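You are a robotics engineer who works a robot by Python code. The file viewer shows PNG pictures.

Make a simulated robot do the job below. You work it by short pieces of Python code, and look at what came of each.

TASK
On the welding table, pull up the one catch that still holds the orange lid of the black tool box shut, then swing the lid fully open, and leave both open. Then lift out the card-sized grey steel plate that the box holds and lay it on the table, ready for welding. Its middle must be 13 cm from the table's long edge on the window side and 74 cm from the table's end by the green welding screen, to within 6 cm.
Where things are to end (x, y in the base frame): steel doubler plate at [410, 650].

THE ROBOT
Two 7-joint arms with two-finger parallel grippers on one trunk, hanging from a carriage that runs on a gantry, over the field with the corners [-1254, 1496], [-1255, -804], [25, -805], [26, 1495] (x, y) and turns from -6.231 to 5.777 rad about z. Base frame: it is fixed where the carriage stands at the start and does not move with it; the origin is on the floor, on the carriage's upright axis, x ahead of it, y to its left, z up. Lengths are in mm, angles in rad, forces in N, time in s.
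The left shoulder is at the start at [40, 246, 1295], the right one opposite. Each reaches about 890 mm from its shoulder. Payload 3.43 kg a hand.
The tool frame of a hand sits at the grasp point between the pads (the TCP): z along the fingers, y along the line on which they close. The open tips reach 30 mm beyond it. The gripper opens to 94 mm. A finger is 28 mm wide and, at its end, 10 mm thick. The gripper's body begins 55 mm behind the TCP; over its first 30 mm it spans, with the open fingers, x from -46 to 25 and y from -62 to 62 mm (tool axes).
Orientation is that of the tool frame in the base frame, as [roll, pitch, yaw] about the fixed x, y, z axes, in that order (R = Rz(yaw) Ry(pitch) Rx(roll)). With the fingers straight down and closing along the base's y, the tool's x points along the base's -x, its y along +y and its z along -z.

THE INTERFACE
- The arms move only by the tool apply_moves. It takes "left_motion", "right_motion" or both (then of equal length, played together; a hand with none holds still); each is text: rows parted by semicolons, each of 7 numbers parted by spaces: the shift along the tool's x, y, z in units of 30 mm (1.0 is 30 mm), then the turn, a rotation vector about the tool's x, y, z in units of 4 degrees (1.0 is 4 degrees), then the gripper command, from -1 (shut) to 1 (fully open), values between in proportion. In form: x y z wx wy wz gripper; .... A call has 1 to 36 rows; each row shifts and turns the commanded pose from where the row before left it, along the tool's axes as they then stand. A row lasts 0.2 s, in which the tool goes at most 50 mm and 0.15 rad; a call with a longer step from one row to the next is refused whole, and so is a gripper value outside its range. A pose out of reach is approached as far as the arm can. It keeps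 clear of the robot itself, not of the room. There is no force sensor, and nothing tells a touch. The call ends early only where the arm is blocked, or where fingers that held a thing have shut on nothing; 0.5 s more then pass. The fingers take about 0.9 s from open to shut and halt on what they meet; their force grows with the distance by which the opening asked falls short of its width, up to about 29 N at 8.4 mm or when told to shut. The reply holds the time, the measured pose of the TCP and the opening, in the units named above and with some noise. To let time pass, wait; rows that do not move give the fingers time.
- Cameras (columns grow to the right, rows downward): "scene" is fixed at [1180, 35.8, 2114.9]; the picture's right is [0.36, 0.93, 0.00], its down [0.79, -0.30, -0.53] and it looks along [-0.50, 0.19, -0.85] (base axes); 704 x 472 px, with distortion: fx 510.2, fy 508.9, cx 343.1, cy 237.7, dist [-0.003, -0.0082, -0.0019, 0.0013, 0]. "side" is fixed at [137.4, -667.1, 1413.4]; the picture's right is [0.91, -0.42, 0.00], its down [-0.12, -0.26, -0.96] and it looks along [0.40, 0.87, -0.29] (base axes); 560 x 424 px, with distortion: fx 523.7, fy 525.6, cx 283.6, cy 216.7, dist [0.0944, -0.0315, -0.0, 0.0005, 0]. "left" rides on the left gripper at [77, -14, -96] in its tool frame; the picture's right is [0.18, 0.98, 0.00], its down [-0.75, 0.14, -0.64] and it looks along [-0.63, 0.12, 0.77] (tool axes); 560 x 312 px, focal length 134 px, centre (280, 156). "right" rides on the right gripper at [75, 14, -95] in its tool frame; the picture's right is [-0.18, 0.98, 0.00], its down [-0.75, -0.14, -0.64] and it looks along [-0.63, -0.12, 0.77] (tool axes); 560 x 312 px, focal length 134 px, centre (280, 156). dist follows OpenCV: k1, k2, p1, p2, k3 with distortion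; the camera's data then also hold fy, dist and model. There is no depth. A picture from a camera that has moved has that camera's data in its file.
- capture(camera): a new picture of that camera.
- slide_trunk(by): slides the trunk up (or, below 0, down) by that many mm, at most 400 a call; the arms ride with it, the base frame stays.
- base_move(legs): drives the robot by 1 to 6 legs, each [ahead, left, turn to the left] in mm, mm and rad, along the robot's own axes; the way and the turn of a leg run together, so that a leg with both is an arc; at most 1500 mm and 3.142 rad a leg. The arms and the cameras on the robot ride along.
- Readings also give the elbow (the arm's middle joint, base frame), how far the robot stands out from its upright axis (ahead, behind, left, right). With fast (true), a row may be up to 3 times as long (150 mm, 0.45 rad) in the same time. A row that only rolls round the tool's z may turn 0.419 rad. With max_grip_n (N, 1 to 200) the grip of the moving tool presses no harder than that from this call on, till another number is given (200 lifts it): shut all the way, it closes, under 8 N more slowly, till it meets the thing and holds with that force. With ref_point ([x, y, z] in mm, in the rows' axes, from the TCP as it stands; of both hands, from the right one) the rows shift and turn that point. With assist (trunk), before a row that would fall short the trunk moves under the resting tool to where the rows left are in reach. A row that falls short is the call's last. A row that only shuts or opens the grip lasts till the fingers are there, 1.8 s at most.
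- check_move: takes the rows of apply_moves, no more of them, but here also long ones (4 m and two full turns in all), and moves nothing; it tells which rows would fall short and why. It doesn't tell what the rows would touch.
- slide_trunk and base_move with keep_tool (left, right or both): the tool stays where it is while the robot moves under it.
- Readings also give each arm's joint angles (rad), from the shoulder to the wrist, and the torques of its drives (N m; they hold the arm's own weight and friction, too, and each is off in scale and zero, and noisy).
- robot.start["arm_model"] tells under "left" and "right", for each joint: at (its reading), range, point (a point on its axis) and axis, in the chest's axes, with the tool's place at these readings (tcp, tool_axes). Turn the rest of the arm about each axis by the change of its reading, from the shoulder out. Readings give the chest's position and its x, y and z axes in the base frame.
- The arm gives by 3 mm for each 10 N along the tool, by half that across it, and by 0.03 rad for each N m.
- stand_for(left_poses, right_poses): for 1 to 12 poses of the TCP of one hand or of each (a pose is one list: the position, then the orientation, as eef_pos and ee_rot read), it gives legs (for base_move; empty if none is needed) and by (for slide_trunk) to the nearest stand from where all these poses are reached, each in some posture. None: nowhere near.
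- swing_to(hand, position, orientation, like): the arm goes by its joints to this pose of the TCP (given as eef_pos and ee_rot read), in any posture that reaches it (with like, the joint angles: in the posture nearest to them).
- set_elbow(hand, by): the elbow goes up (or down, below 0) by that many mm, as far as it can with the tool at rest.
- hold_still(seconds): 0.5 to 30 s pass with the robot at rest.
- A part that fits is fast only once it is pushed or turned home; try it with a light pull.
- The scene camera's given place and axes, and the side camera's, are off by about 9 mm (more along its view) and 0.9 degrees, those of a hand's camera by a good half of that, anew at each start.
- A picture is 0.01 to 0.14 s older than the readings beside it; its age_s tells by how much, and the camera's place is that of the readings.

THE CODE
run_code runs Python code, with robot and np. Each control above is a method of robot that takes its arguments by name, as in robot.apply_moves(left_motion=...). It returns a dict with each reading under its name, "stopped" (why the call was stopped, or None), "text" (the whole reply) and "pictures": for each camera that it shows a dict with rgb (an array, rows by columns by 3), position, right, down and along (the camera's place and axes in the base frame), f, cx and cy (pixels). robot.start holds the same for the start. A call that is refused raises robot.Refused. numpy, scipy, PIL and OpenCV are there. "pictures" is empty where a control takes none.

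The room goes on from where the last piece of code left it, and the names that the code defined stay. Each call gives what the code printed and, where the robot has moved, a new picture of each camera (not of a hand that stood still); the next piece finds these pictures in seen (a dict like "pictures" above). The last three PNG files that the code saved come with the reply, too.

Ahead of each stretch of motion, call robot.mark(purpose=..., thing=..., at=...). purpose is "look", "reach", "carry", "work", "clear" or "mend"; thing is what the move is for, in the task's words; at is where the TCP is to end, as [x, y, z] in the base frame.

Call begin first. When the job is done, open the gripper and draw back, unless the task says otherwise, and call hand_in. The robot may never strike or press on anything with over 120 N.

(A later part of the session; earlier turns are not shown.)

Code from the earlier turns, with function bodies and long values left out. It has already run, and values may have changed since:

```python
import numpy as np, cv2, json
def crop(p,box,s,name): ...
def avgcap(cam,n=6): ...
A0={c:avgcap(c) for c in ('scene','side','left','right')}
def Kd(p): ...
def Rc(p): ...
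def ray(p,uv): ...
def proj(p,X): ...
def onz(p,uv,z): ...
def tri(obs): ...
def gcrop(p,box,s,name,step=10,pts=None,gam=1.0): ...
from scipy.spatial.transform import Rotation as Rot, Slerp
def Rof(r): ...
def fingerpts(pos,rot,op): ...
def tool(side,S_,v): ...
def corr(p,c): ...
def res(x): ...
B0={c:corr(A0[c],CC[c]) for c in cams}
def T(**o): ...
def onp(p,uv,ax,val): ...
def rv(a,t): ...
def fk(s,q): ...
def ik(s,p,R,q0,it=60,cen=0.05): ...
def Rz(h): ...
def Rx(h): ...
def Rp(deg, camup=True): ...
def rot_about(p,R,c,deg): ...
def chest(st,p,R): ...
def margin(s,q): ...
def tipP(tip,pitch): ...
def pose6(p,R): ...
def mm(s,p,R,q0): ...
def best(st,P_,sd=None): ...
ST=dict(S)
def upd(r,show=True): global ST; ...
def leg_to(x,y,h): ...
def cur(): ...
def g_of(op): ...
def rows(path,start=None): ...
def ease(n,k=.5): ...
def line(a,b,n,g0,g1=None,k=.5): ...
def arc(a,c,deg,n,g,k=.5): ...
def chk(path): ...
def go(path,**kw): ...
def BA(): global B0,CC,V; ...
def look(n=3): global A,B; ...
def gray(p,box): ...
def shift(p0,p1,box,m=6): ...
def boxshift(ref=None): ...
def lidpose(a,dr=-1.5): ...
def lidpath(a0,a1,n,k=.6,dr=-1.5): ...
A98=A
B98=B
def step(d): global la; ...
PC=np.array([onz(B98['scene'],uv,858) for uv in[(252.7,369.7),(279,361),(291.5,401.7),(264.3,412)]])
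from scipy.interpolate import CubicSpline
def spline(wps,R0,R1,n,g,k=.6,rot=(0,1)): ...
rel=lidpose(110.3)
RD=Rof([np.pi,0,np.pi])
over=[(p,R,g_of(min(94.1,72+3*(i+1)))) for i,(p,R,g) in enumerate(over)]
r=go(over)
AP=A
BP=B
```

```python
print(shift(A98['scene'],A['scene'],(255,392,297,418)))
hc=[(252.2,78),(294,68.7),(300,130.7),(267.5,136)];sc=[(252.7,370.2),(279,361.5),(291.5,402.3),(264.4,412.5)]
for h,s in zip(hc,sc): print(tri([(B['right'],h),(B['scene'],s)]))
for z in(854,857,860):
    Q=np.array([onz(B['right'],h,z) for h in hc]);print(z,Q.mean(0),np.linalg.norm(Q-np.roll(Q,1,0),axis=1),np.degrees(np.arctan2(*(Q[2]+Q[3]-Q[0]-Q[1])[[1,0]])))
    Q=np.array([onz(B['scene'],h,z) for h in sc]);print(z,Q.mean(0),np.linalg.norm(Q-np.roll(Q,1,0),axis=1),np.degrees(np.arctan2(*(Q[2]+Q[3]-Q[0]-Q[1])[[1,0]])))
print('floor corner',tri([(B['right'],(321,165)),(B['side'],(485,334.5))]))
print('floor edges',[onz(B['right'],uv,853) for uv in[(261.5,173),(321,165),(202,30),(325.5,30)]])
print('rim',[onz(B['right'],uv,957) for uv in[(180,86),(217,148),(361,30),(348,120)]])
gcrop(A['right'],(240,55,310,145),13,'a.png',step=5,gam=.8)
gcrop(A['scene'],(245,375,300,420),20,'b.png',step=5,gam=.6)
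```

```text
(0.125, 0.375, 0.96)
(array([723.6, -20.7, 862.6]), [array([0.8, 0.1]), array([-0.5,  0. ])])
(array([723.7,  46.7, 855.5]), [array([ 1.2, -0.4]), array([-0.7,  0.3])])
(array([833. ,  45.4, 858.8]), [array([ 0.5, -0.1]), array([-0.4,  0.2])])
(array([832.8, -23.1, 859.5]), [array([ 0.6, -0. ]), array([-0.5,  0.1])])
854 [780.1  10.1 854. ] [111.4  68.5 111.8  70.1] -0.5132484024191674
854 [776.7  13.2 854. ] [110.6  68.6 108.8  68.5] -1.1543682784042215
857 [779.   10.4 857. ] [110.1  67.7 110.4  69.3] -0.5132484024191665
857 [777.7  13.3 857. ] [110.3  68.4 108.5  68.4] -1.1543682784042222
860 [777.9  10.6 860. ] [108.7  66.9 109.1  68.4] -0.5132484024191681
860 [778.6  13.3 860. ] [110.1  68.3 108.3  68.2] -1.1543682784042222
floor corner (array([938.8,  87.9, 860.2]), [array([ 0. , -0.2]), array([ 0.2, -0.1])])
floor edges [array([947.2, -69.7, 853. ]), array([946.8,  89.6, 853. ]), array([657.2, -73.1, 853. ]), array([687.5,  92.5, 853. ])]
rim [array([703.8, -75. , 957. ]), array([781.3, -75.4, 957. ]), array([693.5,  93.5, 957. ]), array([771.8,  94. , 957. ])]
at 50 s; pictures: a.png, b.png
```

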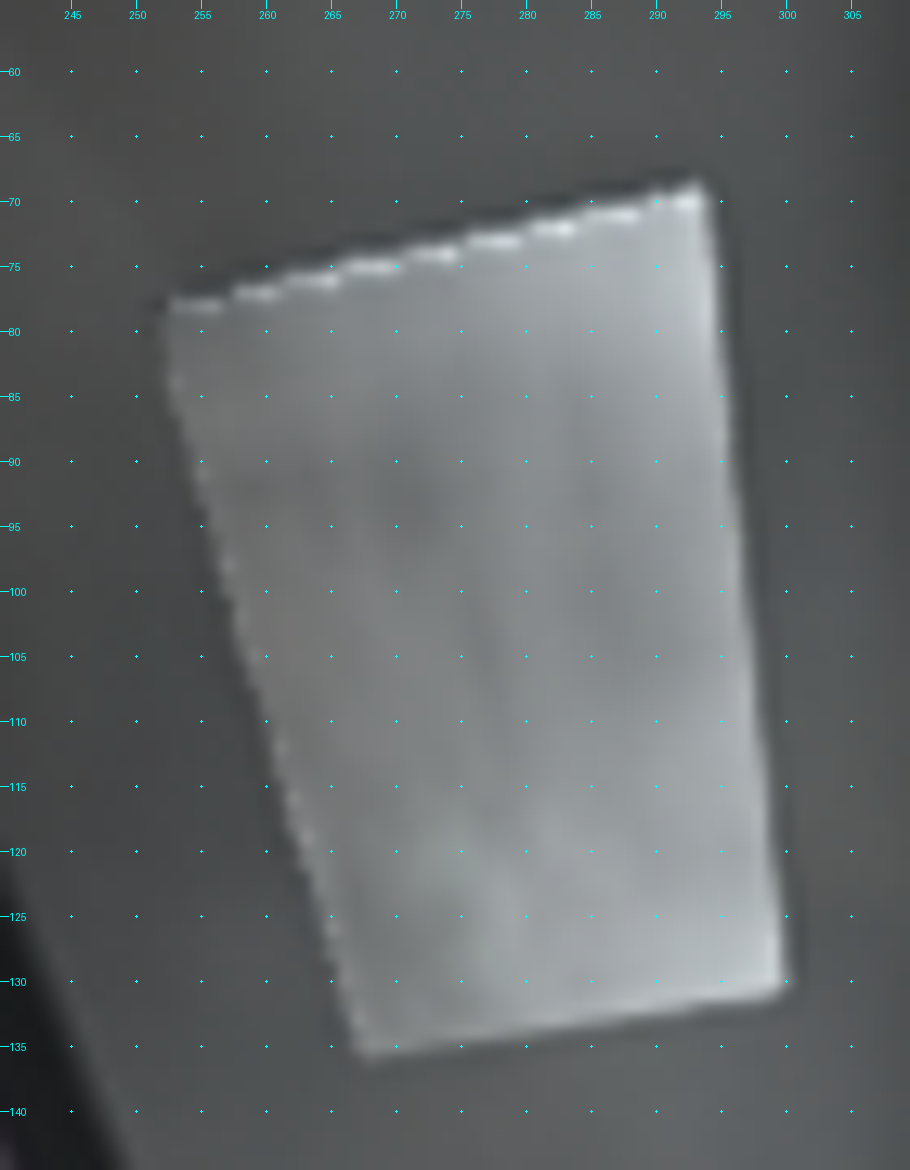

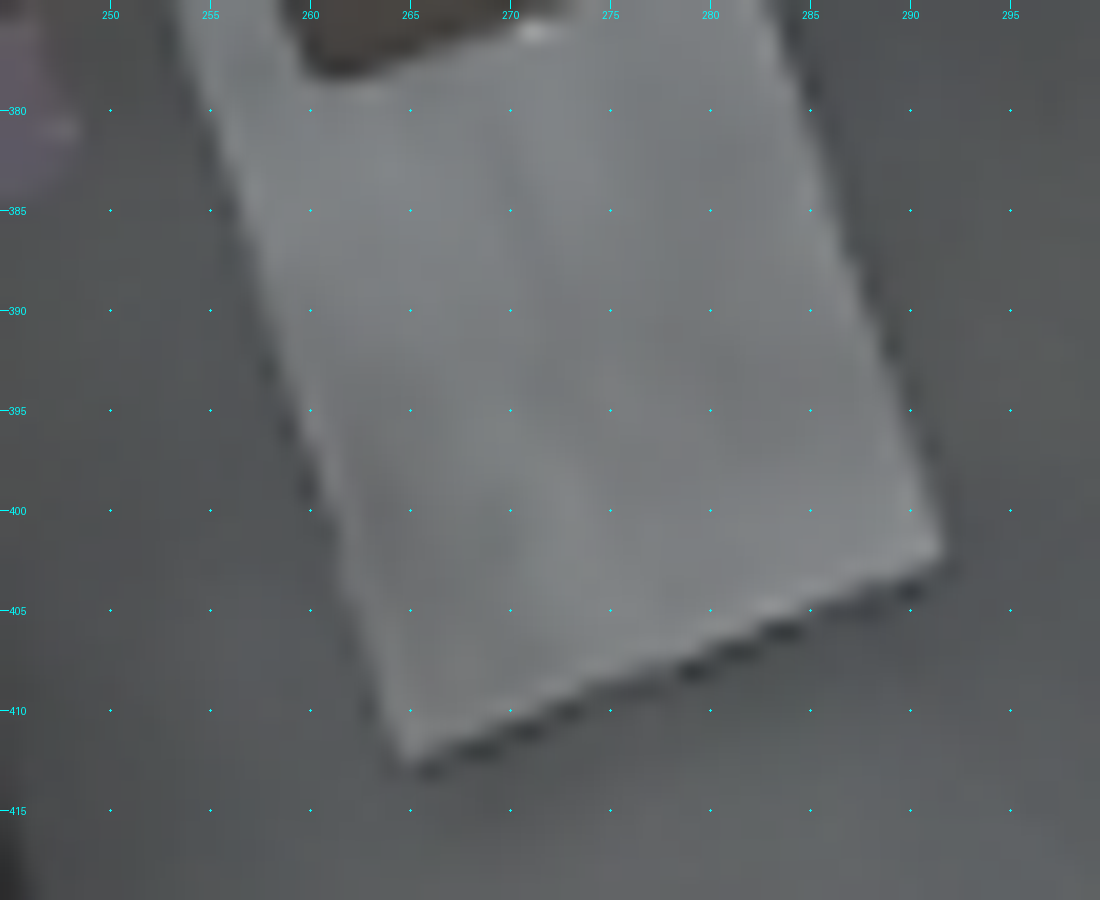

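```python
RG=Rz(np.radians(-.7))@RD
gp=(np.array([778,11,884.5]),RG)
robot.mark(purpose='reach',thing='the grey steel plate',at=gp[0].tolist())
a=cur();path=spline([a[0],[777,11.5,950],gp[0]],a[1],RG,10,g_of(88),k=.9,rot=(0,.5))
c=chk(path)
if 'every row' in c['text']: r=go(path)
look(5);AQ=A;BQ=B;boxshift(AP)
gcrop(A['right'],(200,60,360,200),8,'a.png',gam=.6,pts=proj(B['right'],fingerpts(r['right_eef_pos'],r['right_ee_rot'],r['right_opening'])))
```

```text
every row is in reach
stopped None t 52.5
tcp [779.5, 9.2, 885.1] tip [779.3   9.2 855.1] pitch 90.0 yaxis [0.012, 1.0, 0.001] open 87.5
q [1.789, 0.548, 2.051, 1.342, 1.03, 0.312, -2.536] tq [14.06, -2.91, -6.37, -1.18, -0.04, -0.13, -0.35] elbow [565.6, 156.3, 1279.6] base [18.7, 157.0, 0.953] chest [18.2, 160.4, 1235.3]
far bottom (-0.125, 0.0, 1.0); back bottom (0.0, 0.0, 1.0); keeper (0.125, 0.0, 0.97); corner (0.0, 0.0, 0.95);
at 53 s; pictures: scene, right, side, a.png
```

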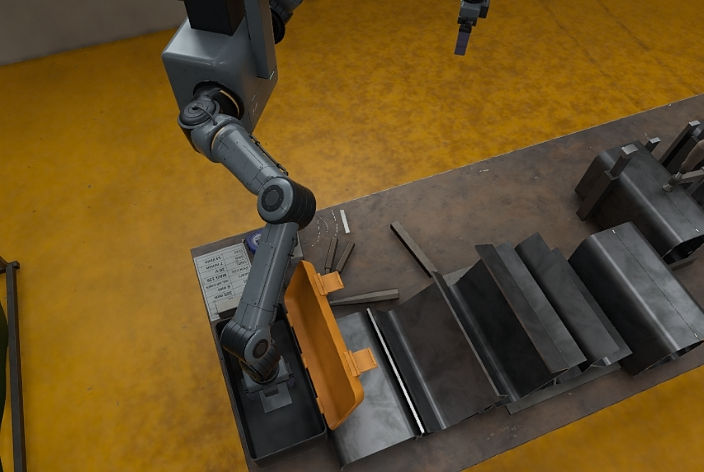

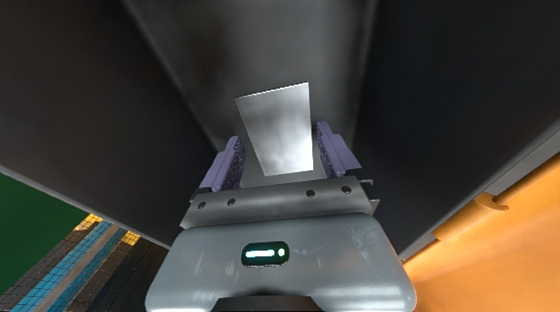

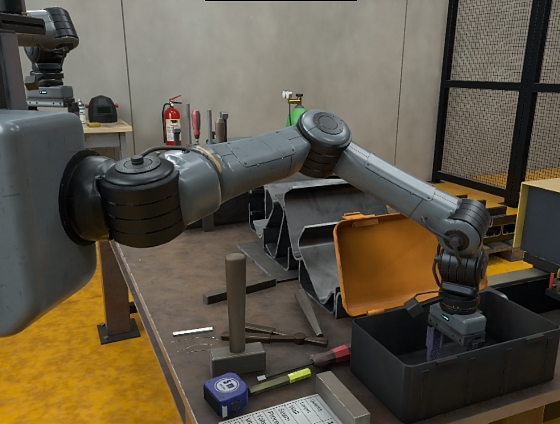

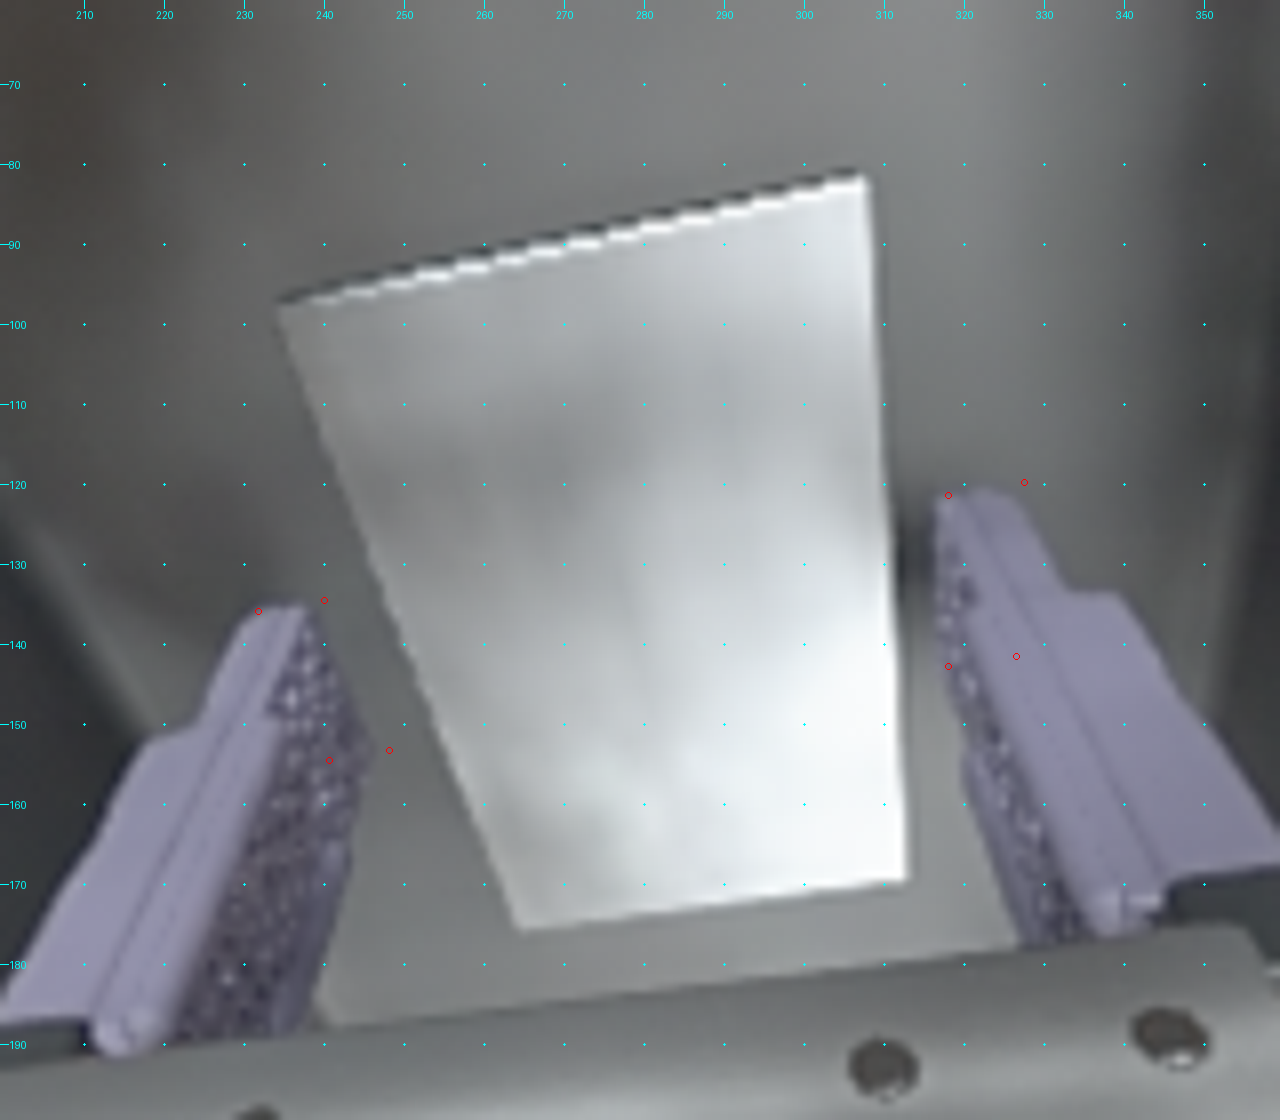

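```python
hq=[(234,98),(308,81.7),(312.7,169.3),(264,175.7)]
for h,s,s2 in zip(hq,hc,sc): print(tri([(BQ['right'],h),(BP['right'],s)]),tri([(BQ['right'],h),(BP['scene'],s2)])[0])
for z in(854,857,860):
    Q=np.array([onz(BQ['right'],h,z) for h in hq]);print(z,Q.mean(0),np.linalg.norm(Q-np.roll(Q,1,0),axis=1),np.degrees(np.arctan2(*(Q[2]+Q[3]-Q[0]-Q[1])[[1,0]])))
print('table edge',[onz(B0['scene'],uv,850) for uv in[(190,248.5),(300,215.5),(400,185.5),(460,167.5),(247,470)]])
print(proj(B0['scene'],[[410,650,850],[435,646,850]]))
gcrop(A0['scene'],(380,140,540,270),7,'a.png',gam=.8,pts=proj(B0['scene'],[[410,650,850],[435,646,850],[305,650,850],[280,650,850]]))
```

```text
(array([722.9, -20.6, 867.9]), [array([-0.4, -0.4]), array([0.2, 0.2])]) [724.3 -20.4 865.1]
(array([722.9,  43.7, 865.7]), [array([ 0.5, -0.7]), array([-0.3,  0.4])]) [724.7  46.5 857.6]
(array([831.8,  44.1, 860.9]), [array([ 0.1, -0. ]), array([-0.1,  0. ])]) [833.3  45.2 859.5]
(array([832.6, -24.3, 859.5]), [array([0.1, 0. ]), array([-0., -0.])]) [832.7 -23.1 859.5]
854 [782.5   9.5 854. ] [112.   70.6 113.2  71.4] -0.25039426204501125
857 [780.5   9.8 857. ] [109.5  69.  110.7  69.9] -0.2503942620450132
860 [778.6  10.1 860. ] [107.   67.4 108.2  68.3] -0.2503942620450083
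table edge [array([307.6, -91.4, 850. ]), array([309.1, 243.7, 850. ]), array([310.7, 575.1, 850. ]), array([311.9, 787.7, 850. ]), array([939.8, -96.1, 850. ])]
[[435.5 202.5]
 [438.  209. ]]
at 53 s; pictures: a.png
```

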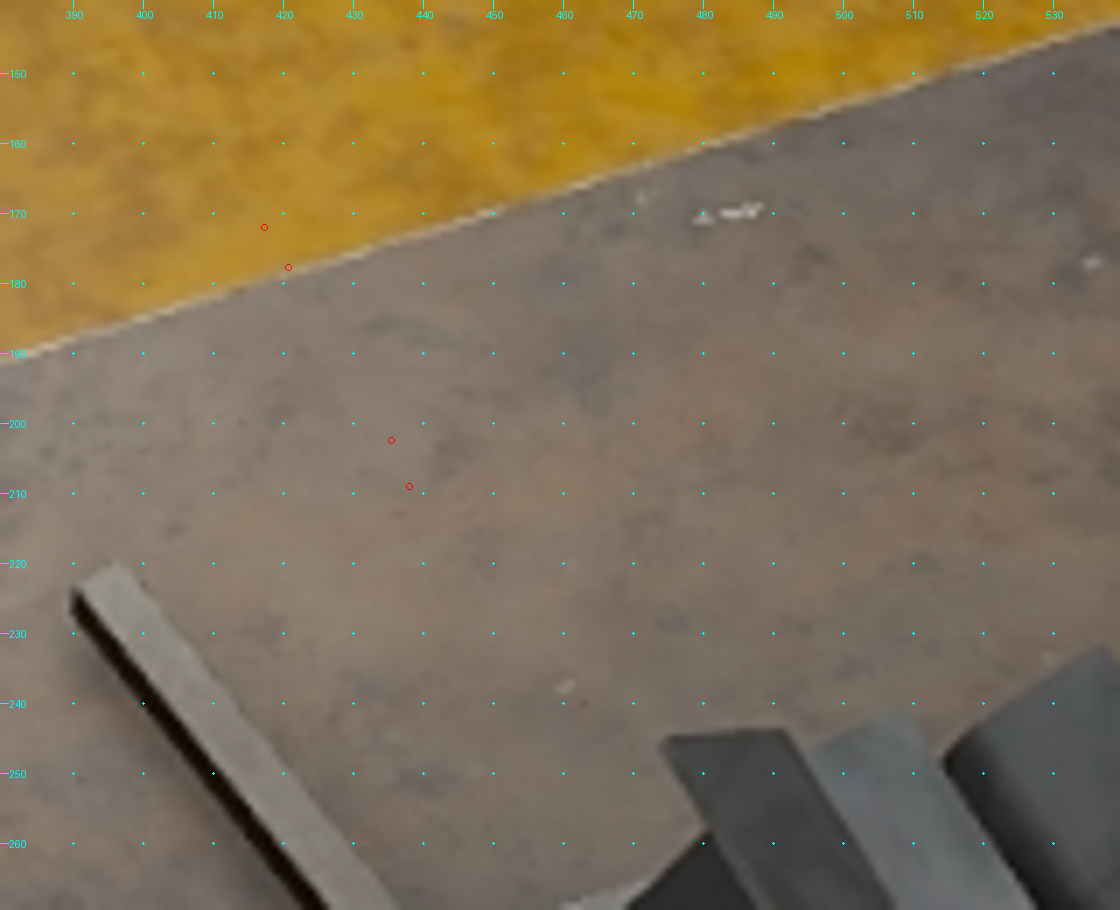

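```python
a=cur();gp=(a[0]+[-.5,1.5,-1.3],a[1])
r=go([(*gp,g_of(82)),(*gp,-1)])
GP=cur();look(3);AH=A
if 64<r['right_opening']<74:
    robot.mark(purpose='carry',thing='the grey steel plate',at=[425,648,881])
    r=go(line(GP,(GP[0]+[0,0,135],GP[1]),10,-1,k=.9))
    look(3);print('plate in hand view',shift(AH['right'],A['right'],(232,78,316,180)));boxshift(AP)
gcrop(AH['right'],(200,60,360,200),6,'a.png',gam=.6)
gcrop(A['right'],(200,60,360,200),6,'b.png',gam=.6)
gcrop(A['side'],(380,240,530,360),8,'c.png',gam=.6)
```

```text
stopped None t 53.8
tcp [777.9, 11.2, 883.3] tip [777.7  11.2 853.3] pitch 90.0 yaxis [0.012, 1.0, -0.001] open 69.8
q [1.785, 0.543, 2.053, 1.342, 1.028, 0.311, -2.532] tq [13.52, -2.97, -7.04, -1.43, -0.23, -0.32, -0.15] elbow [562.7, 158.1, 1280.3] base [18.7, 157.0, 0.953] chest [18.3, 160.4, 1235.3]
stopped None t 56.3
tcp [778.8, 12.8, 1021.4] tip [778.7  12.8 991.4] pitch 90.0 yaxis [0.013, 1.0, 0.001] open 69.8
q [2.04, 0.449, 1.805, 1.424, 1.187, 0.483, -2.524] tq [15.06, -7.44, -8.56, -2.78, 0.05, 0.15, -0.22] elbow [539.1, 165.1, 1359.2] base [18.7, 157.0, 0.953] chest [17.8, 160.5, 1235.5]
plate in hand view (-0.125, 0.0, 0.9)
far bottom (-0.125, 0.0, 1.0); back bottom (0.0, 0.0, 1.0); keeper (0.0, 0.0, 0.99); corner (0.0, 0.0, 0.99);
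at 56 s; pictures: scene, right, side, a.png, b.png, c.png
```

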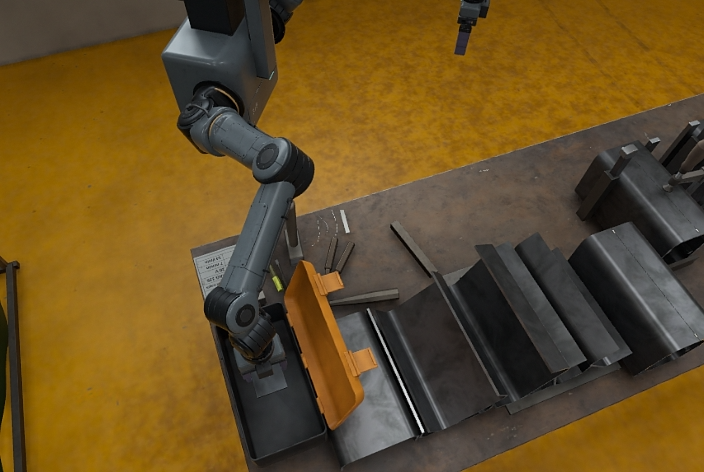

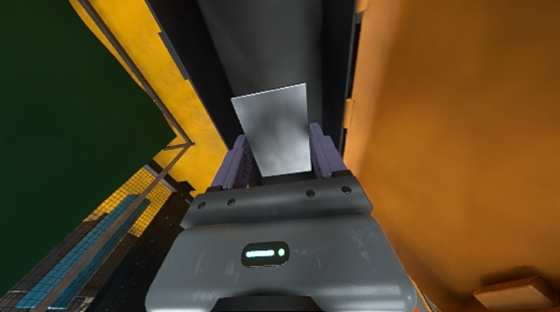

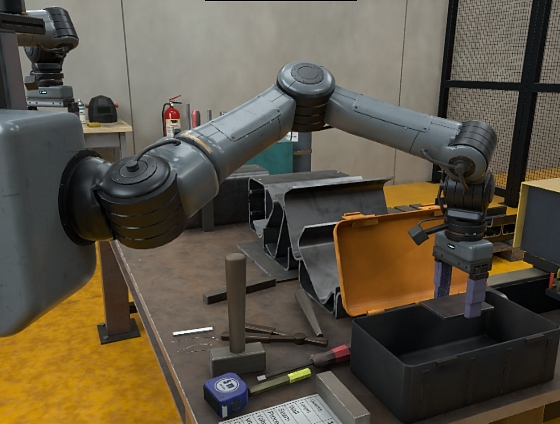

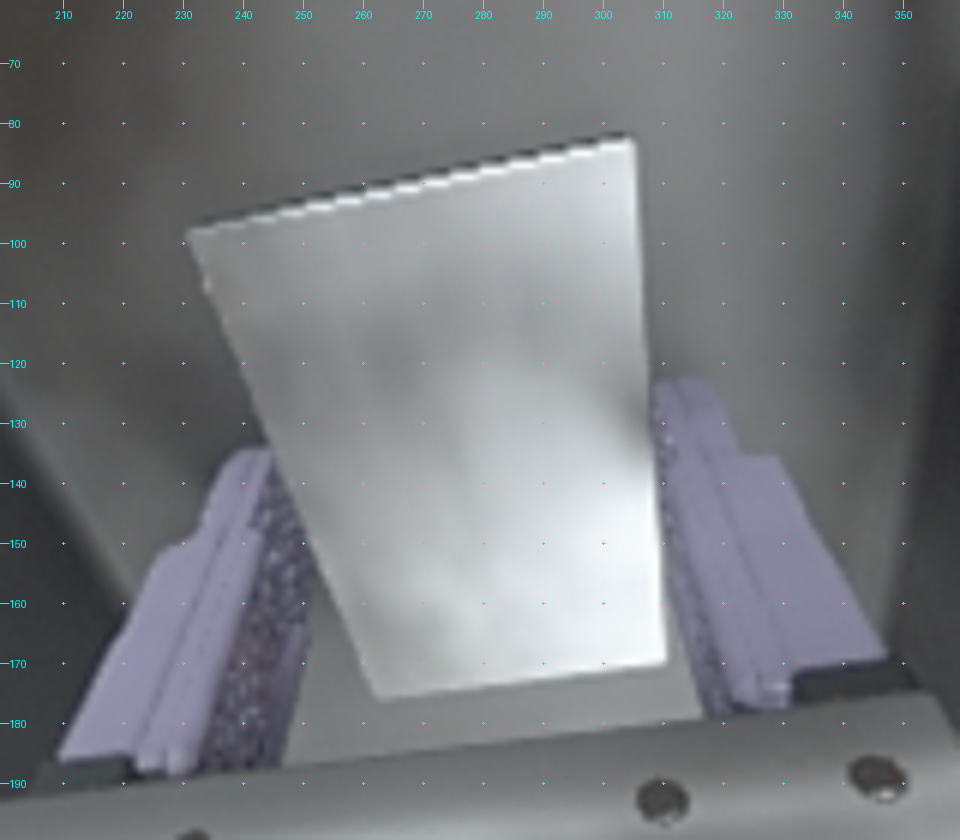

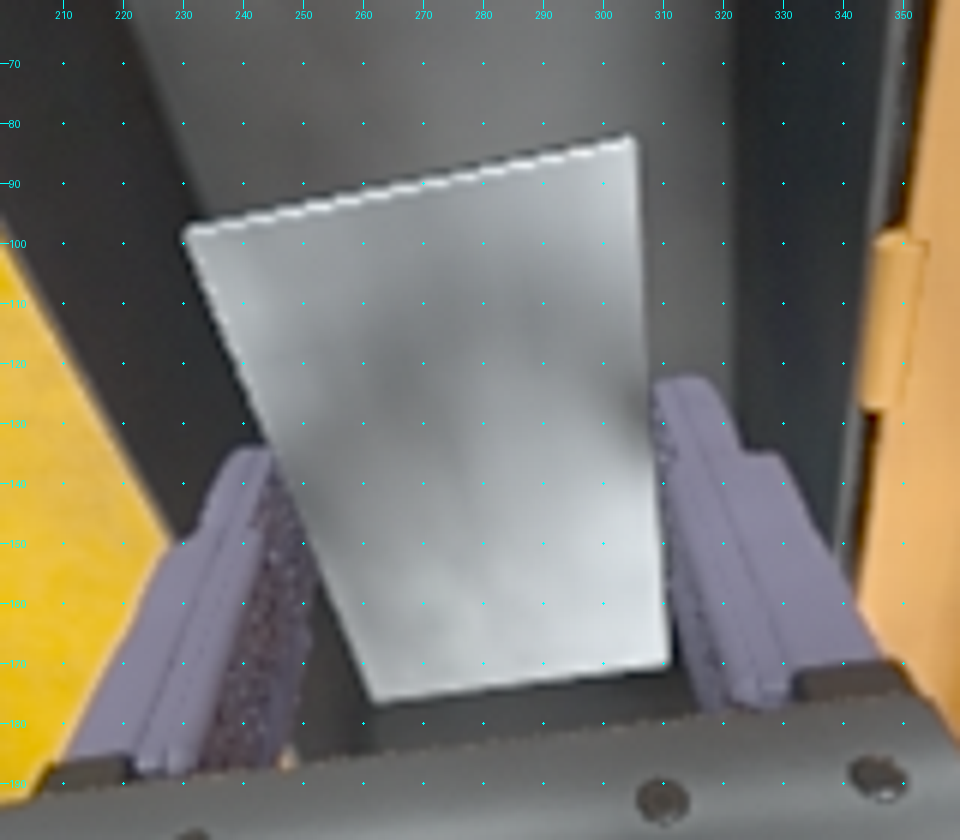

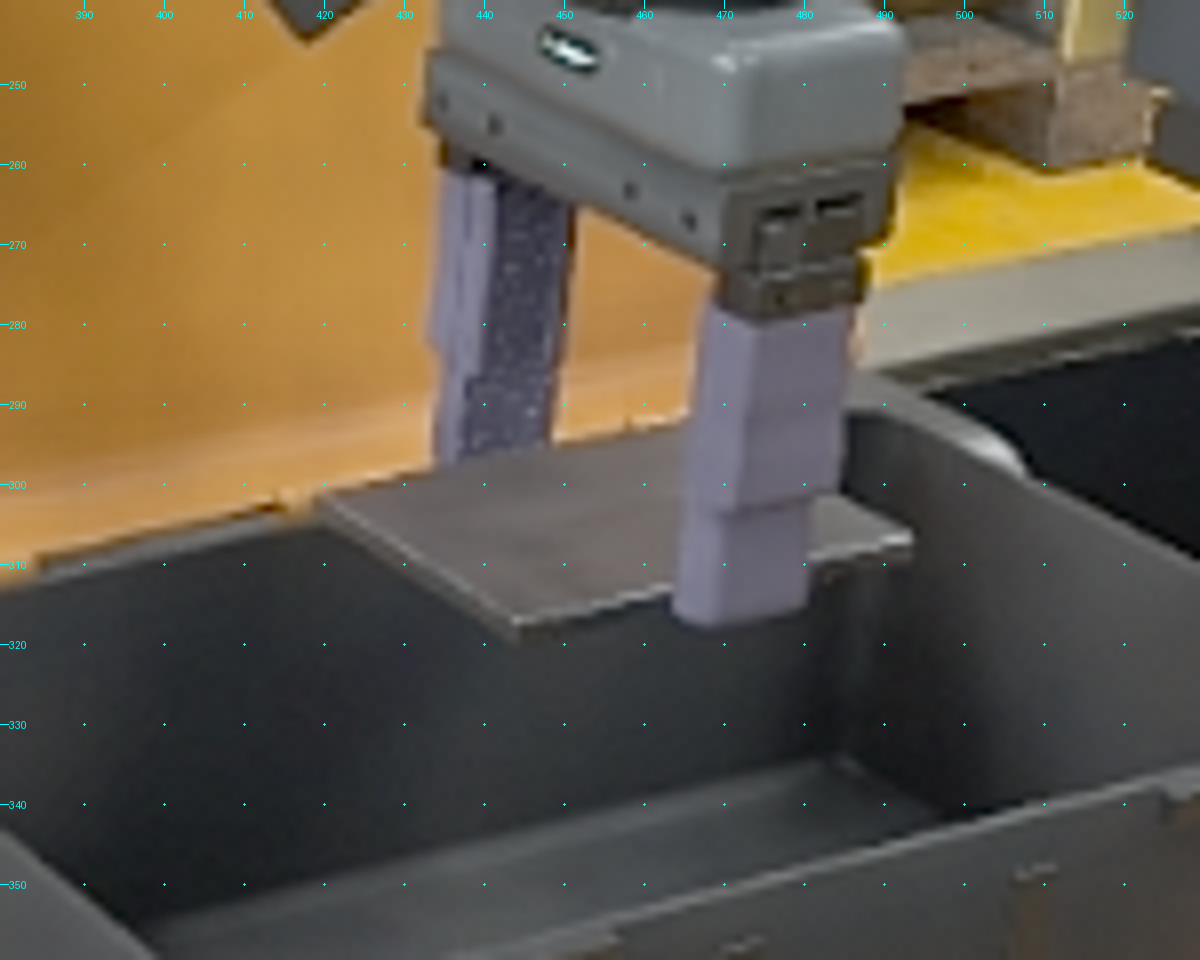

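```python
RP=Rz(np.pi/2)@RD;RM=Rz(np.radians(40))@RD
for y in(330,370,410):
    print(y,[(round(b[0],2),b[2]) for b in[best((17,y,.953,1235),(np.array([425,648,z]),RP)) for z in(881.,1000.)]])
a=cur()
path=spline([a[0],[776,15,1110],[755,38,1183],[700,110,1208],[610,230,1205]],a[1],RM,20,-1,k=.8,rot=(.3,1))
for p,R,g in path:
    C=np.array([p+R@[x,y,30] for x in(-55,55) for y in(-45,45)]);print(p,C[:,1].max().round(),C[:,2].min().round(),C[:,0].min().round())
c=chk(path)
if 'every row' in c['text']:
    r=go(path);look(2);s=shift(AH['right'],A['right'],(232,78,316,180));print(s)
    if not r['stopped'] and r['right_opening']>66:
        r=upd(robot.base_move(legs=[leg_to(17,390,ST['robot x, y, heading'][2])]))
look(2);gcrop(A['right'],(200,60,360,200),6,'b.png',gam=.6)
```

```text
330 [(np.float64(-0.2), array([ 245.9,  539.9, 1351. ])), (np.float64(-0.21), array([ 216.2,  503.5, 1421.6]))]
370 [(np.float64(-0.25), array([ 230.8,  579.9, 1350.4])), (np.float64(-0.26), array([ 199.2,  541. , 1422.4]))]
410 [(np.float64(-0.3), array([ 215.9,  621.9, 1342.4])), (np.float64(-0.33), array([ 180.6,  584.1, 1412.4]))]
[ 778.9   12.7 1027.4] 58.0 997.0 723.0
[ 779.    12.5 1037.4] 58.0 1007.0 723.0
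[ 779.    12.4 1051.2] 58.0 1021.0 723.0
[ 778.8   12.6 1068.7] 58.0 1038.0 723.0
[ 777.8   13.4 1089.7] 59.0 1059.0 722.0
[ 775.5   15.5 1114.1] 61.0 1084.0 720.0
[ 770.9   19.9 1141.1] 66.0 1111.0 715.0
[ 763.2   28.3 1167.2] 76.0 1137.0 706.0
[ 751.3   42.6 1187.8] 94.0 1158.0 691.0
[ 735.2   63.2 1200.1] 118.0 1170.0 673.0
[ 716.8   87.6 1206. ] 145.0 1176.0 652.0
[ 698.   112.7 1208.1] 173.0 1178.0 631.0
[ 680.4  136.2 1208.9] 199.0 1179.0 612.0
[ 664.4  157.5 1208.8] 222.0 1179.0 595.0
[ 650.2  176.4 1208.2] 243.0 1178.0 580.0
[ 637.9  192.8 1207.4] 261.0 1177.0 567.0
[ 627.6  206.5 1206.6] 275.0 1177.0 557.0
[ 619.5  217.4 1205.9] 287.0 1176.0 548.0
[ 613.6  225.3 1205.3] 295.0 1175.0 543.0
[ 610.  230. 1205.] 300.0 1175.0 539.0
every row is in reach
stopped None t 60.6
tcp [607.5, 229.0, 1203.1] tip [ 607.6  229.  1173.1] pitch 90.0 yaxis [-0.639, 0.77, -0.002] open 69.8
q [2.485, -0.307, 1.934, 1.897, 1.22, 0.801, -2.889] tq [14.74, -2.18, -6.21, -5.31, -0.04, -0.09, -0.2] elbow [304.3, 264.2, 1491.9] base [18.7, 157.0, 0.953] chest [18.1, 160.5, 1235.6]
(-0.625, 0.5, 0.41)
stopped None t 62.6
tcp [604.4, 460.6, 1202.7] tip [ 604.5  460.5 1172.7] pitch 90.1 yaxis [-0.647, 0.763, -0.004] open 69.8
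q [2.485, -0.307, 1.932, 1.897, 1.223, 0.801, -2.897] tq [14.82, -2.7, -6.77, -6.07, -0.09, 0.0, -0.12] elbow [301.7, 496.0, 1492.2] base [18.6, 393.0, 0.955] chest [15.3, 391.3, 1234.8]
at 63 s; pictures: scene, right, left, side, b.png
```

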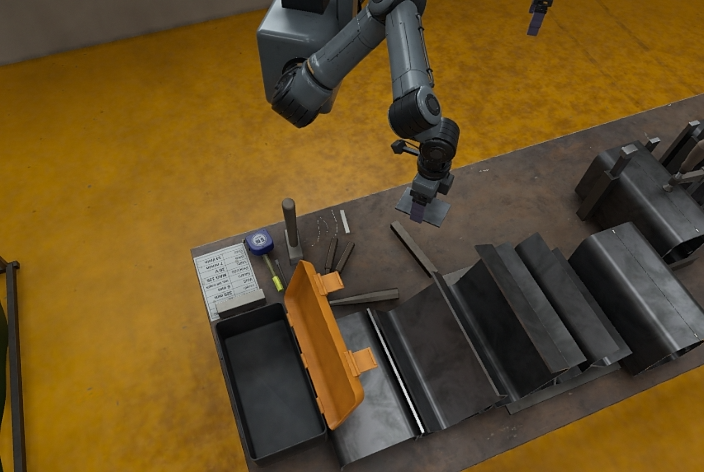

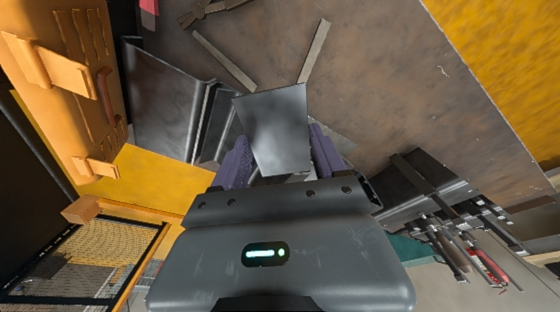

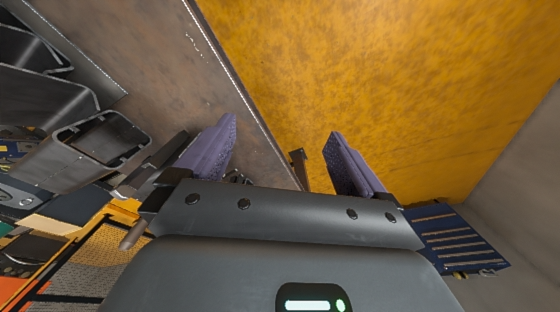

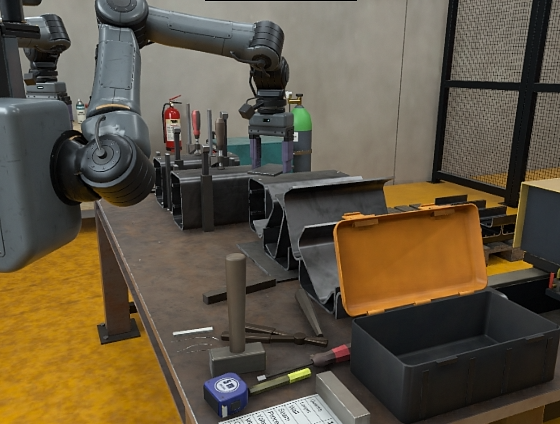

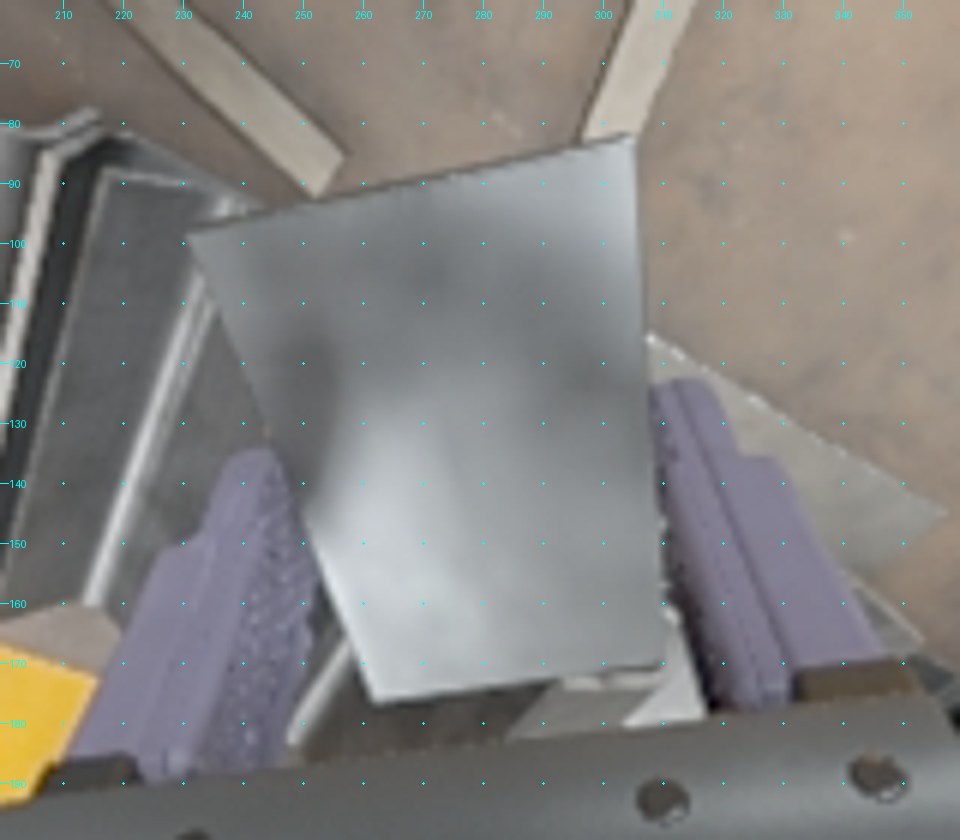

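```python
qn=np.array(ST['right_joint angles'])
for y,h in[(391,.955),(391,1.15),(391,1.3),(391,1.45),(450,1.25),(500,1.25),(600,.955)]:
    print(y,h,[(yaw,round(float(best((16,y,h,1235),(np.array([425,648,881.]),Rz(np.radians(yaw))@RD),[qn])[0]),2)) for yaw in(60,90,120,150,180)], 'tcp',Rz(h-.955)@(cur()[0]-[16,391,0])+[16,y,0])
a=cur()
for yaw in(90,135,180):
    chk(spline([a[0],[500,580,1110],[432,642,980],[425,648,881]],a[1],Rz(np.radians(yaw))@RD,20,-1,rot=(0,.6)))
print(robot.stand_for(right_poses=[pose6(np.array([425,648,z]),RP) for z in(881,1000)])['text'])
```

```text
391 0.955 [(60, -0.19), (90, -0.27), (120, -0.51), (150, -1.0), (180, -1.0)] tcp [ 604.4  460.6 1202.7]
391 1.15 [(60, -0.07), (90, -0.36), (120, -1.0), (150, -1.0), (180, -1.0)] tcp [ 579.8  573.3 1202.7]
391 1.3 [(60, 0.04), (90, -0.29), (120, -1.0), (150, -1.0), (180, -1.0)] tcp [ 546.2  655.5 1202.7]
391 1.45 [(60, 0.04), (90, -0.38), (120, -1.0), (150, -1.0), (180, -1.0)] tcp [ 500.7  731.8 1202.7]
450 1.25 [(60, -0.03), (90, -1.0), (120, -1.0), (150, -1.0), (180, -1.0)] tcp [ 558.7  687.7 1202.7]
500 1.25 [(60, -0.15), (90, -1.0), (120, -1.0), (150, -1.0), (180, -1.0)] tcp [ 558.7  737.7 1202.7]
600 0.955 [(60, -0.37), (90, -1.0), (120, -1.0), (150, -1.0), (180, -1.0)] tcp [ 604.4  669.6 1202.7]
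right hand would fall short: row 2, 3, 4, 5, 6, 7, 8, 9, 10, 11, 12, 13, 14 (row 2: the arm would meet the robot's body; short by 12.0 mm and 0.035 rad; another posture of the arm reaches the last pose; with assist the robot looks for a place from which the rows are in reach)
right hand would fall short: row 2, 3, 4, 5, 6, 7, 8, 9, 10, 11, 12, 13, 14, 15, 16, 17, 18, 19, 20 (row 2: the arm would meet the robot's body; short by 12.0 mm and 0.07 rad; another posture of the arm reaches the last pose; with assist the robot looks for a place from which the rows are in reach)
right hand would fall short: row 2, 3, 4, 5, 6, 7, 8, 9, 10, 11, 12, 13, 14, 15, 16, 17, 18, 19, 20 (row 2: the arm would meet the robot's body; short by 12.0 mm and 0.105 rad; another posture of the arm reaches the last pose; with assist the robot looks for a place from which the rows are in reach)
legs: []
by: 0.0
at 63 s; pictures: scene, side
```

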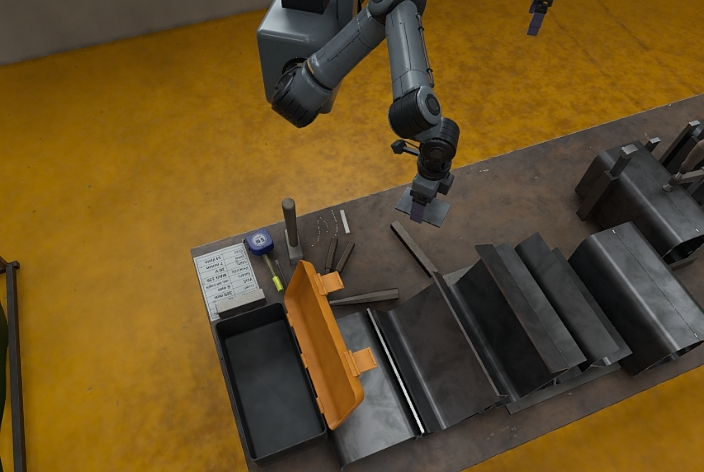

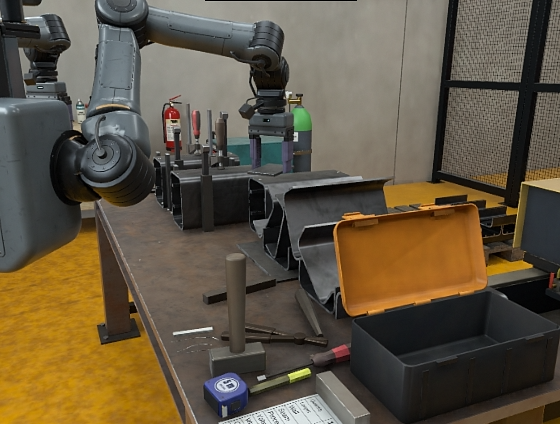

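```python
for y,h in[(391,.955),(391,1.15),(391,1.3),(450,1.15),(520,.955)]:
    print(y,h,[(yaw,round(float(best((16,y,h,1235),(np.array([425,648,881.]),Rz(np.radians(yaw))@RD),[qn])[0]),2)) for yaw in(0,20,40)])
a=cur()
for yaw in(40,25,0):
    print(yaw);chk(spline([a[0],[520,560,1090],[435,640,960],[425,648,881]],a[1],Rz(np.radians(yaw))@RD,20,-1,rot=(0,.6)))
```

```text
391 0.955 [(0, -0.19), (20, -0.19), (40, -0.19)]
391 1.15 [(0, -0.07), (20, -0.07), (40, -0.07)]
391 1.3 [(0, 0.04), (20, 0.04), (40, 0.04)]
450 1.15 [(0, -0.04), (20, -0.04), (40, -0.04)]
520 0.955 [(0, -0.12), (20, -0.12), (40, -0.12)]
40
right hand would fall short: row 4, 8, 9, 10, 11, 12, 13, 14, 15, 16 (row 4: the arm would meet the robot's body; short by 20.0 mm and 0.0 rad; another posture of the arm reaches the last pose; with assist the robot looks for a place from which the rows are in reach)
25
right hand would fall short: row 4, 8, 9, 10, 11, 12, 13, 14, 15, 16 (row 4: the arm would meet the robot's body; short by 18.0 mm and 0.017 rad; another posture of the arm reaches the last pose; with assist the robot looks for a place from which the rows are in reach)
0
right hand would fall short: row 3, 8, 9, 10, 11, 12, 13, 14, 15, 16 (row 3: the arm would meet the robot's body; short by 7.0 mm and 0.017 rad; another posture of the arm reaches the last pose; with assist the robot looks for a place from which the rows are in reach)
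at 63 s; pictures: scene, side
```

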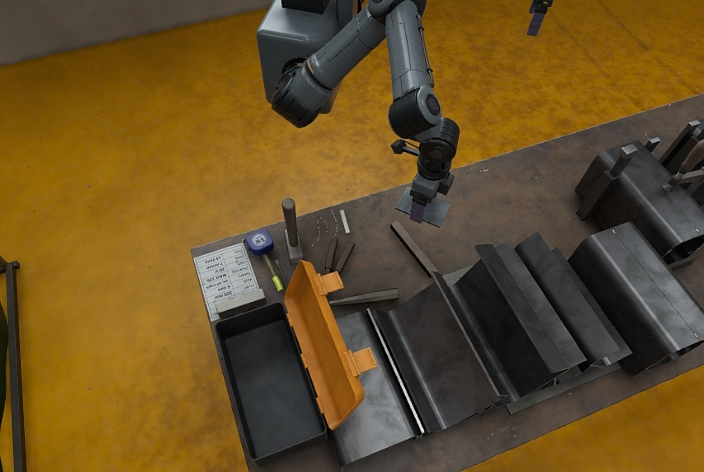

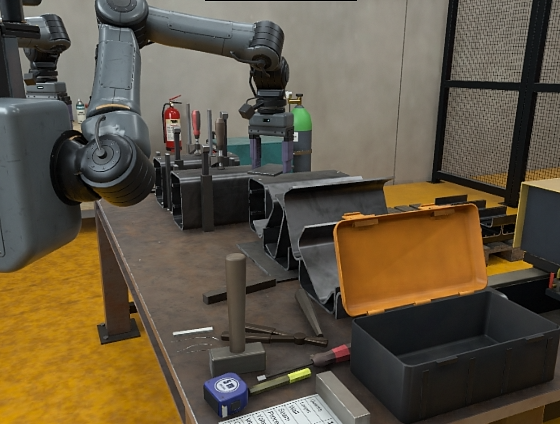

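```python
a=cur()
c=chk(line(a,(np.array([a[0][0],a[0][1],879]),RD),16,-1))
if 'every row' in c['text']:
    d=np.array([425,648])-a[0][:2];x0,y0,h0=ST['robot x, y, heading']
    robot.mark(purpose='carry',thing='the grey steel plate',at=[425,648,881])
    r=upd(robot.base_move(legs=[leg_to(x0+d[0],y0+d[1],h0)]))
    a=cur();tg=np.array([425,648,900.])
    path=spline([a[0],(a[0]+tg)/2,tg],a[1],RD,16,-1,k=.9,rot=(0,.8))
    c=chk(path)
    if 'every row' in c['text'] and not r['stopped']: r=go(path)
look(4)
F=fingerpts(r['right_eef_pos'],r['right_ee_rot'],r['right_opening'])
gcrop(A['right'],(200,60,360,200),6,'a.png',gam=.6)
u=proj(B['side'],cur()[0])[0].astype(int)
gcrop(A['side'],(u[0]-60,u[1]-50,u[0]+60,u[1]+50),9,'b.png',gam=.6,pts=proj(B['side'],F))
u=proj(B['scene'],cur()[0])[0].astype(int)
gcrop(A['scene'],(u[0]-60,u[1]-50,u[0]+60,u[1]+50),9,'c.png',gam=.6,pts=proj(B['scene'],F))
```

```text
every row is in reach
stopped None t 64.8
tcp [424.4, 648.5, 1204.0] tip [ 424.5  648.5 1174. ] pitch 90.0 yaxis [-0.649, 0.761, -0.004] open 69.8
q [2.485, -0.307, 1.932, 1.897, 1.223, 0.801, -2.897] tq [13.7, -2.08, -6.89, -5.24, -0.15, -0.19, -0.27] elbow [120.7, 686.8, 1490.8] base [-163.4, 576.3, 0.954] chest [-164.5, 578.2, 1234.9]
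every row is in reach
stopped None t 68.5
tcp [425.9, 649.7, 899.4] tip [425.8 649.7 869.4] pitch 90.1 yaxis [-0.002, 1.0, -0.002] open 69.8
q [1.96, -0.157, 2.258, 1.951, 0.867, 0.152, -2.328] tq [17.98, -1.84, -6.73, -0.07, -0.12, -0.18, -0.4] elbow [221.4, 747.6, 1346.3] base [-163.7, 576.7, 0.954] chest [-164.6, 578.3, 1234.8]
at 68 s; pictures: scene, right, left, side, a.png, b.png, c.png
```

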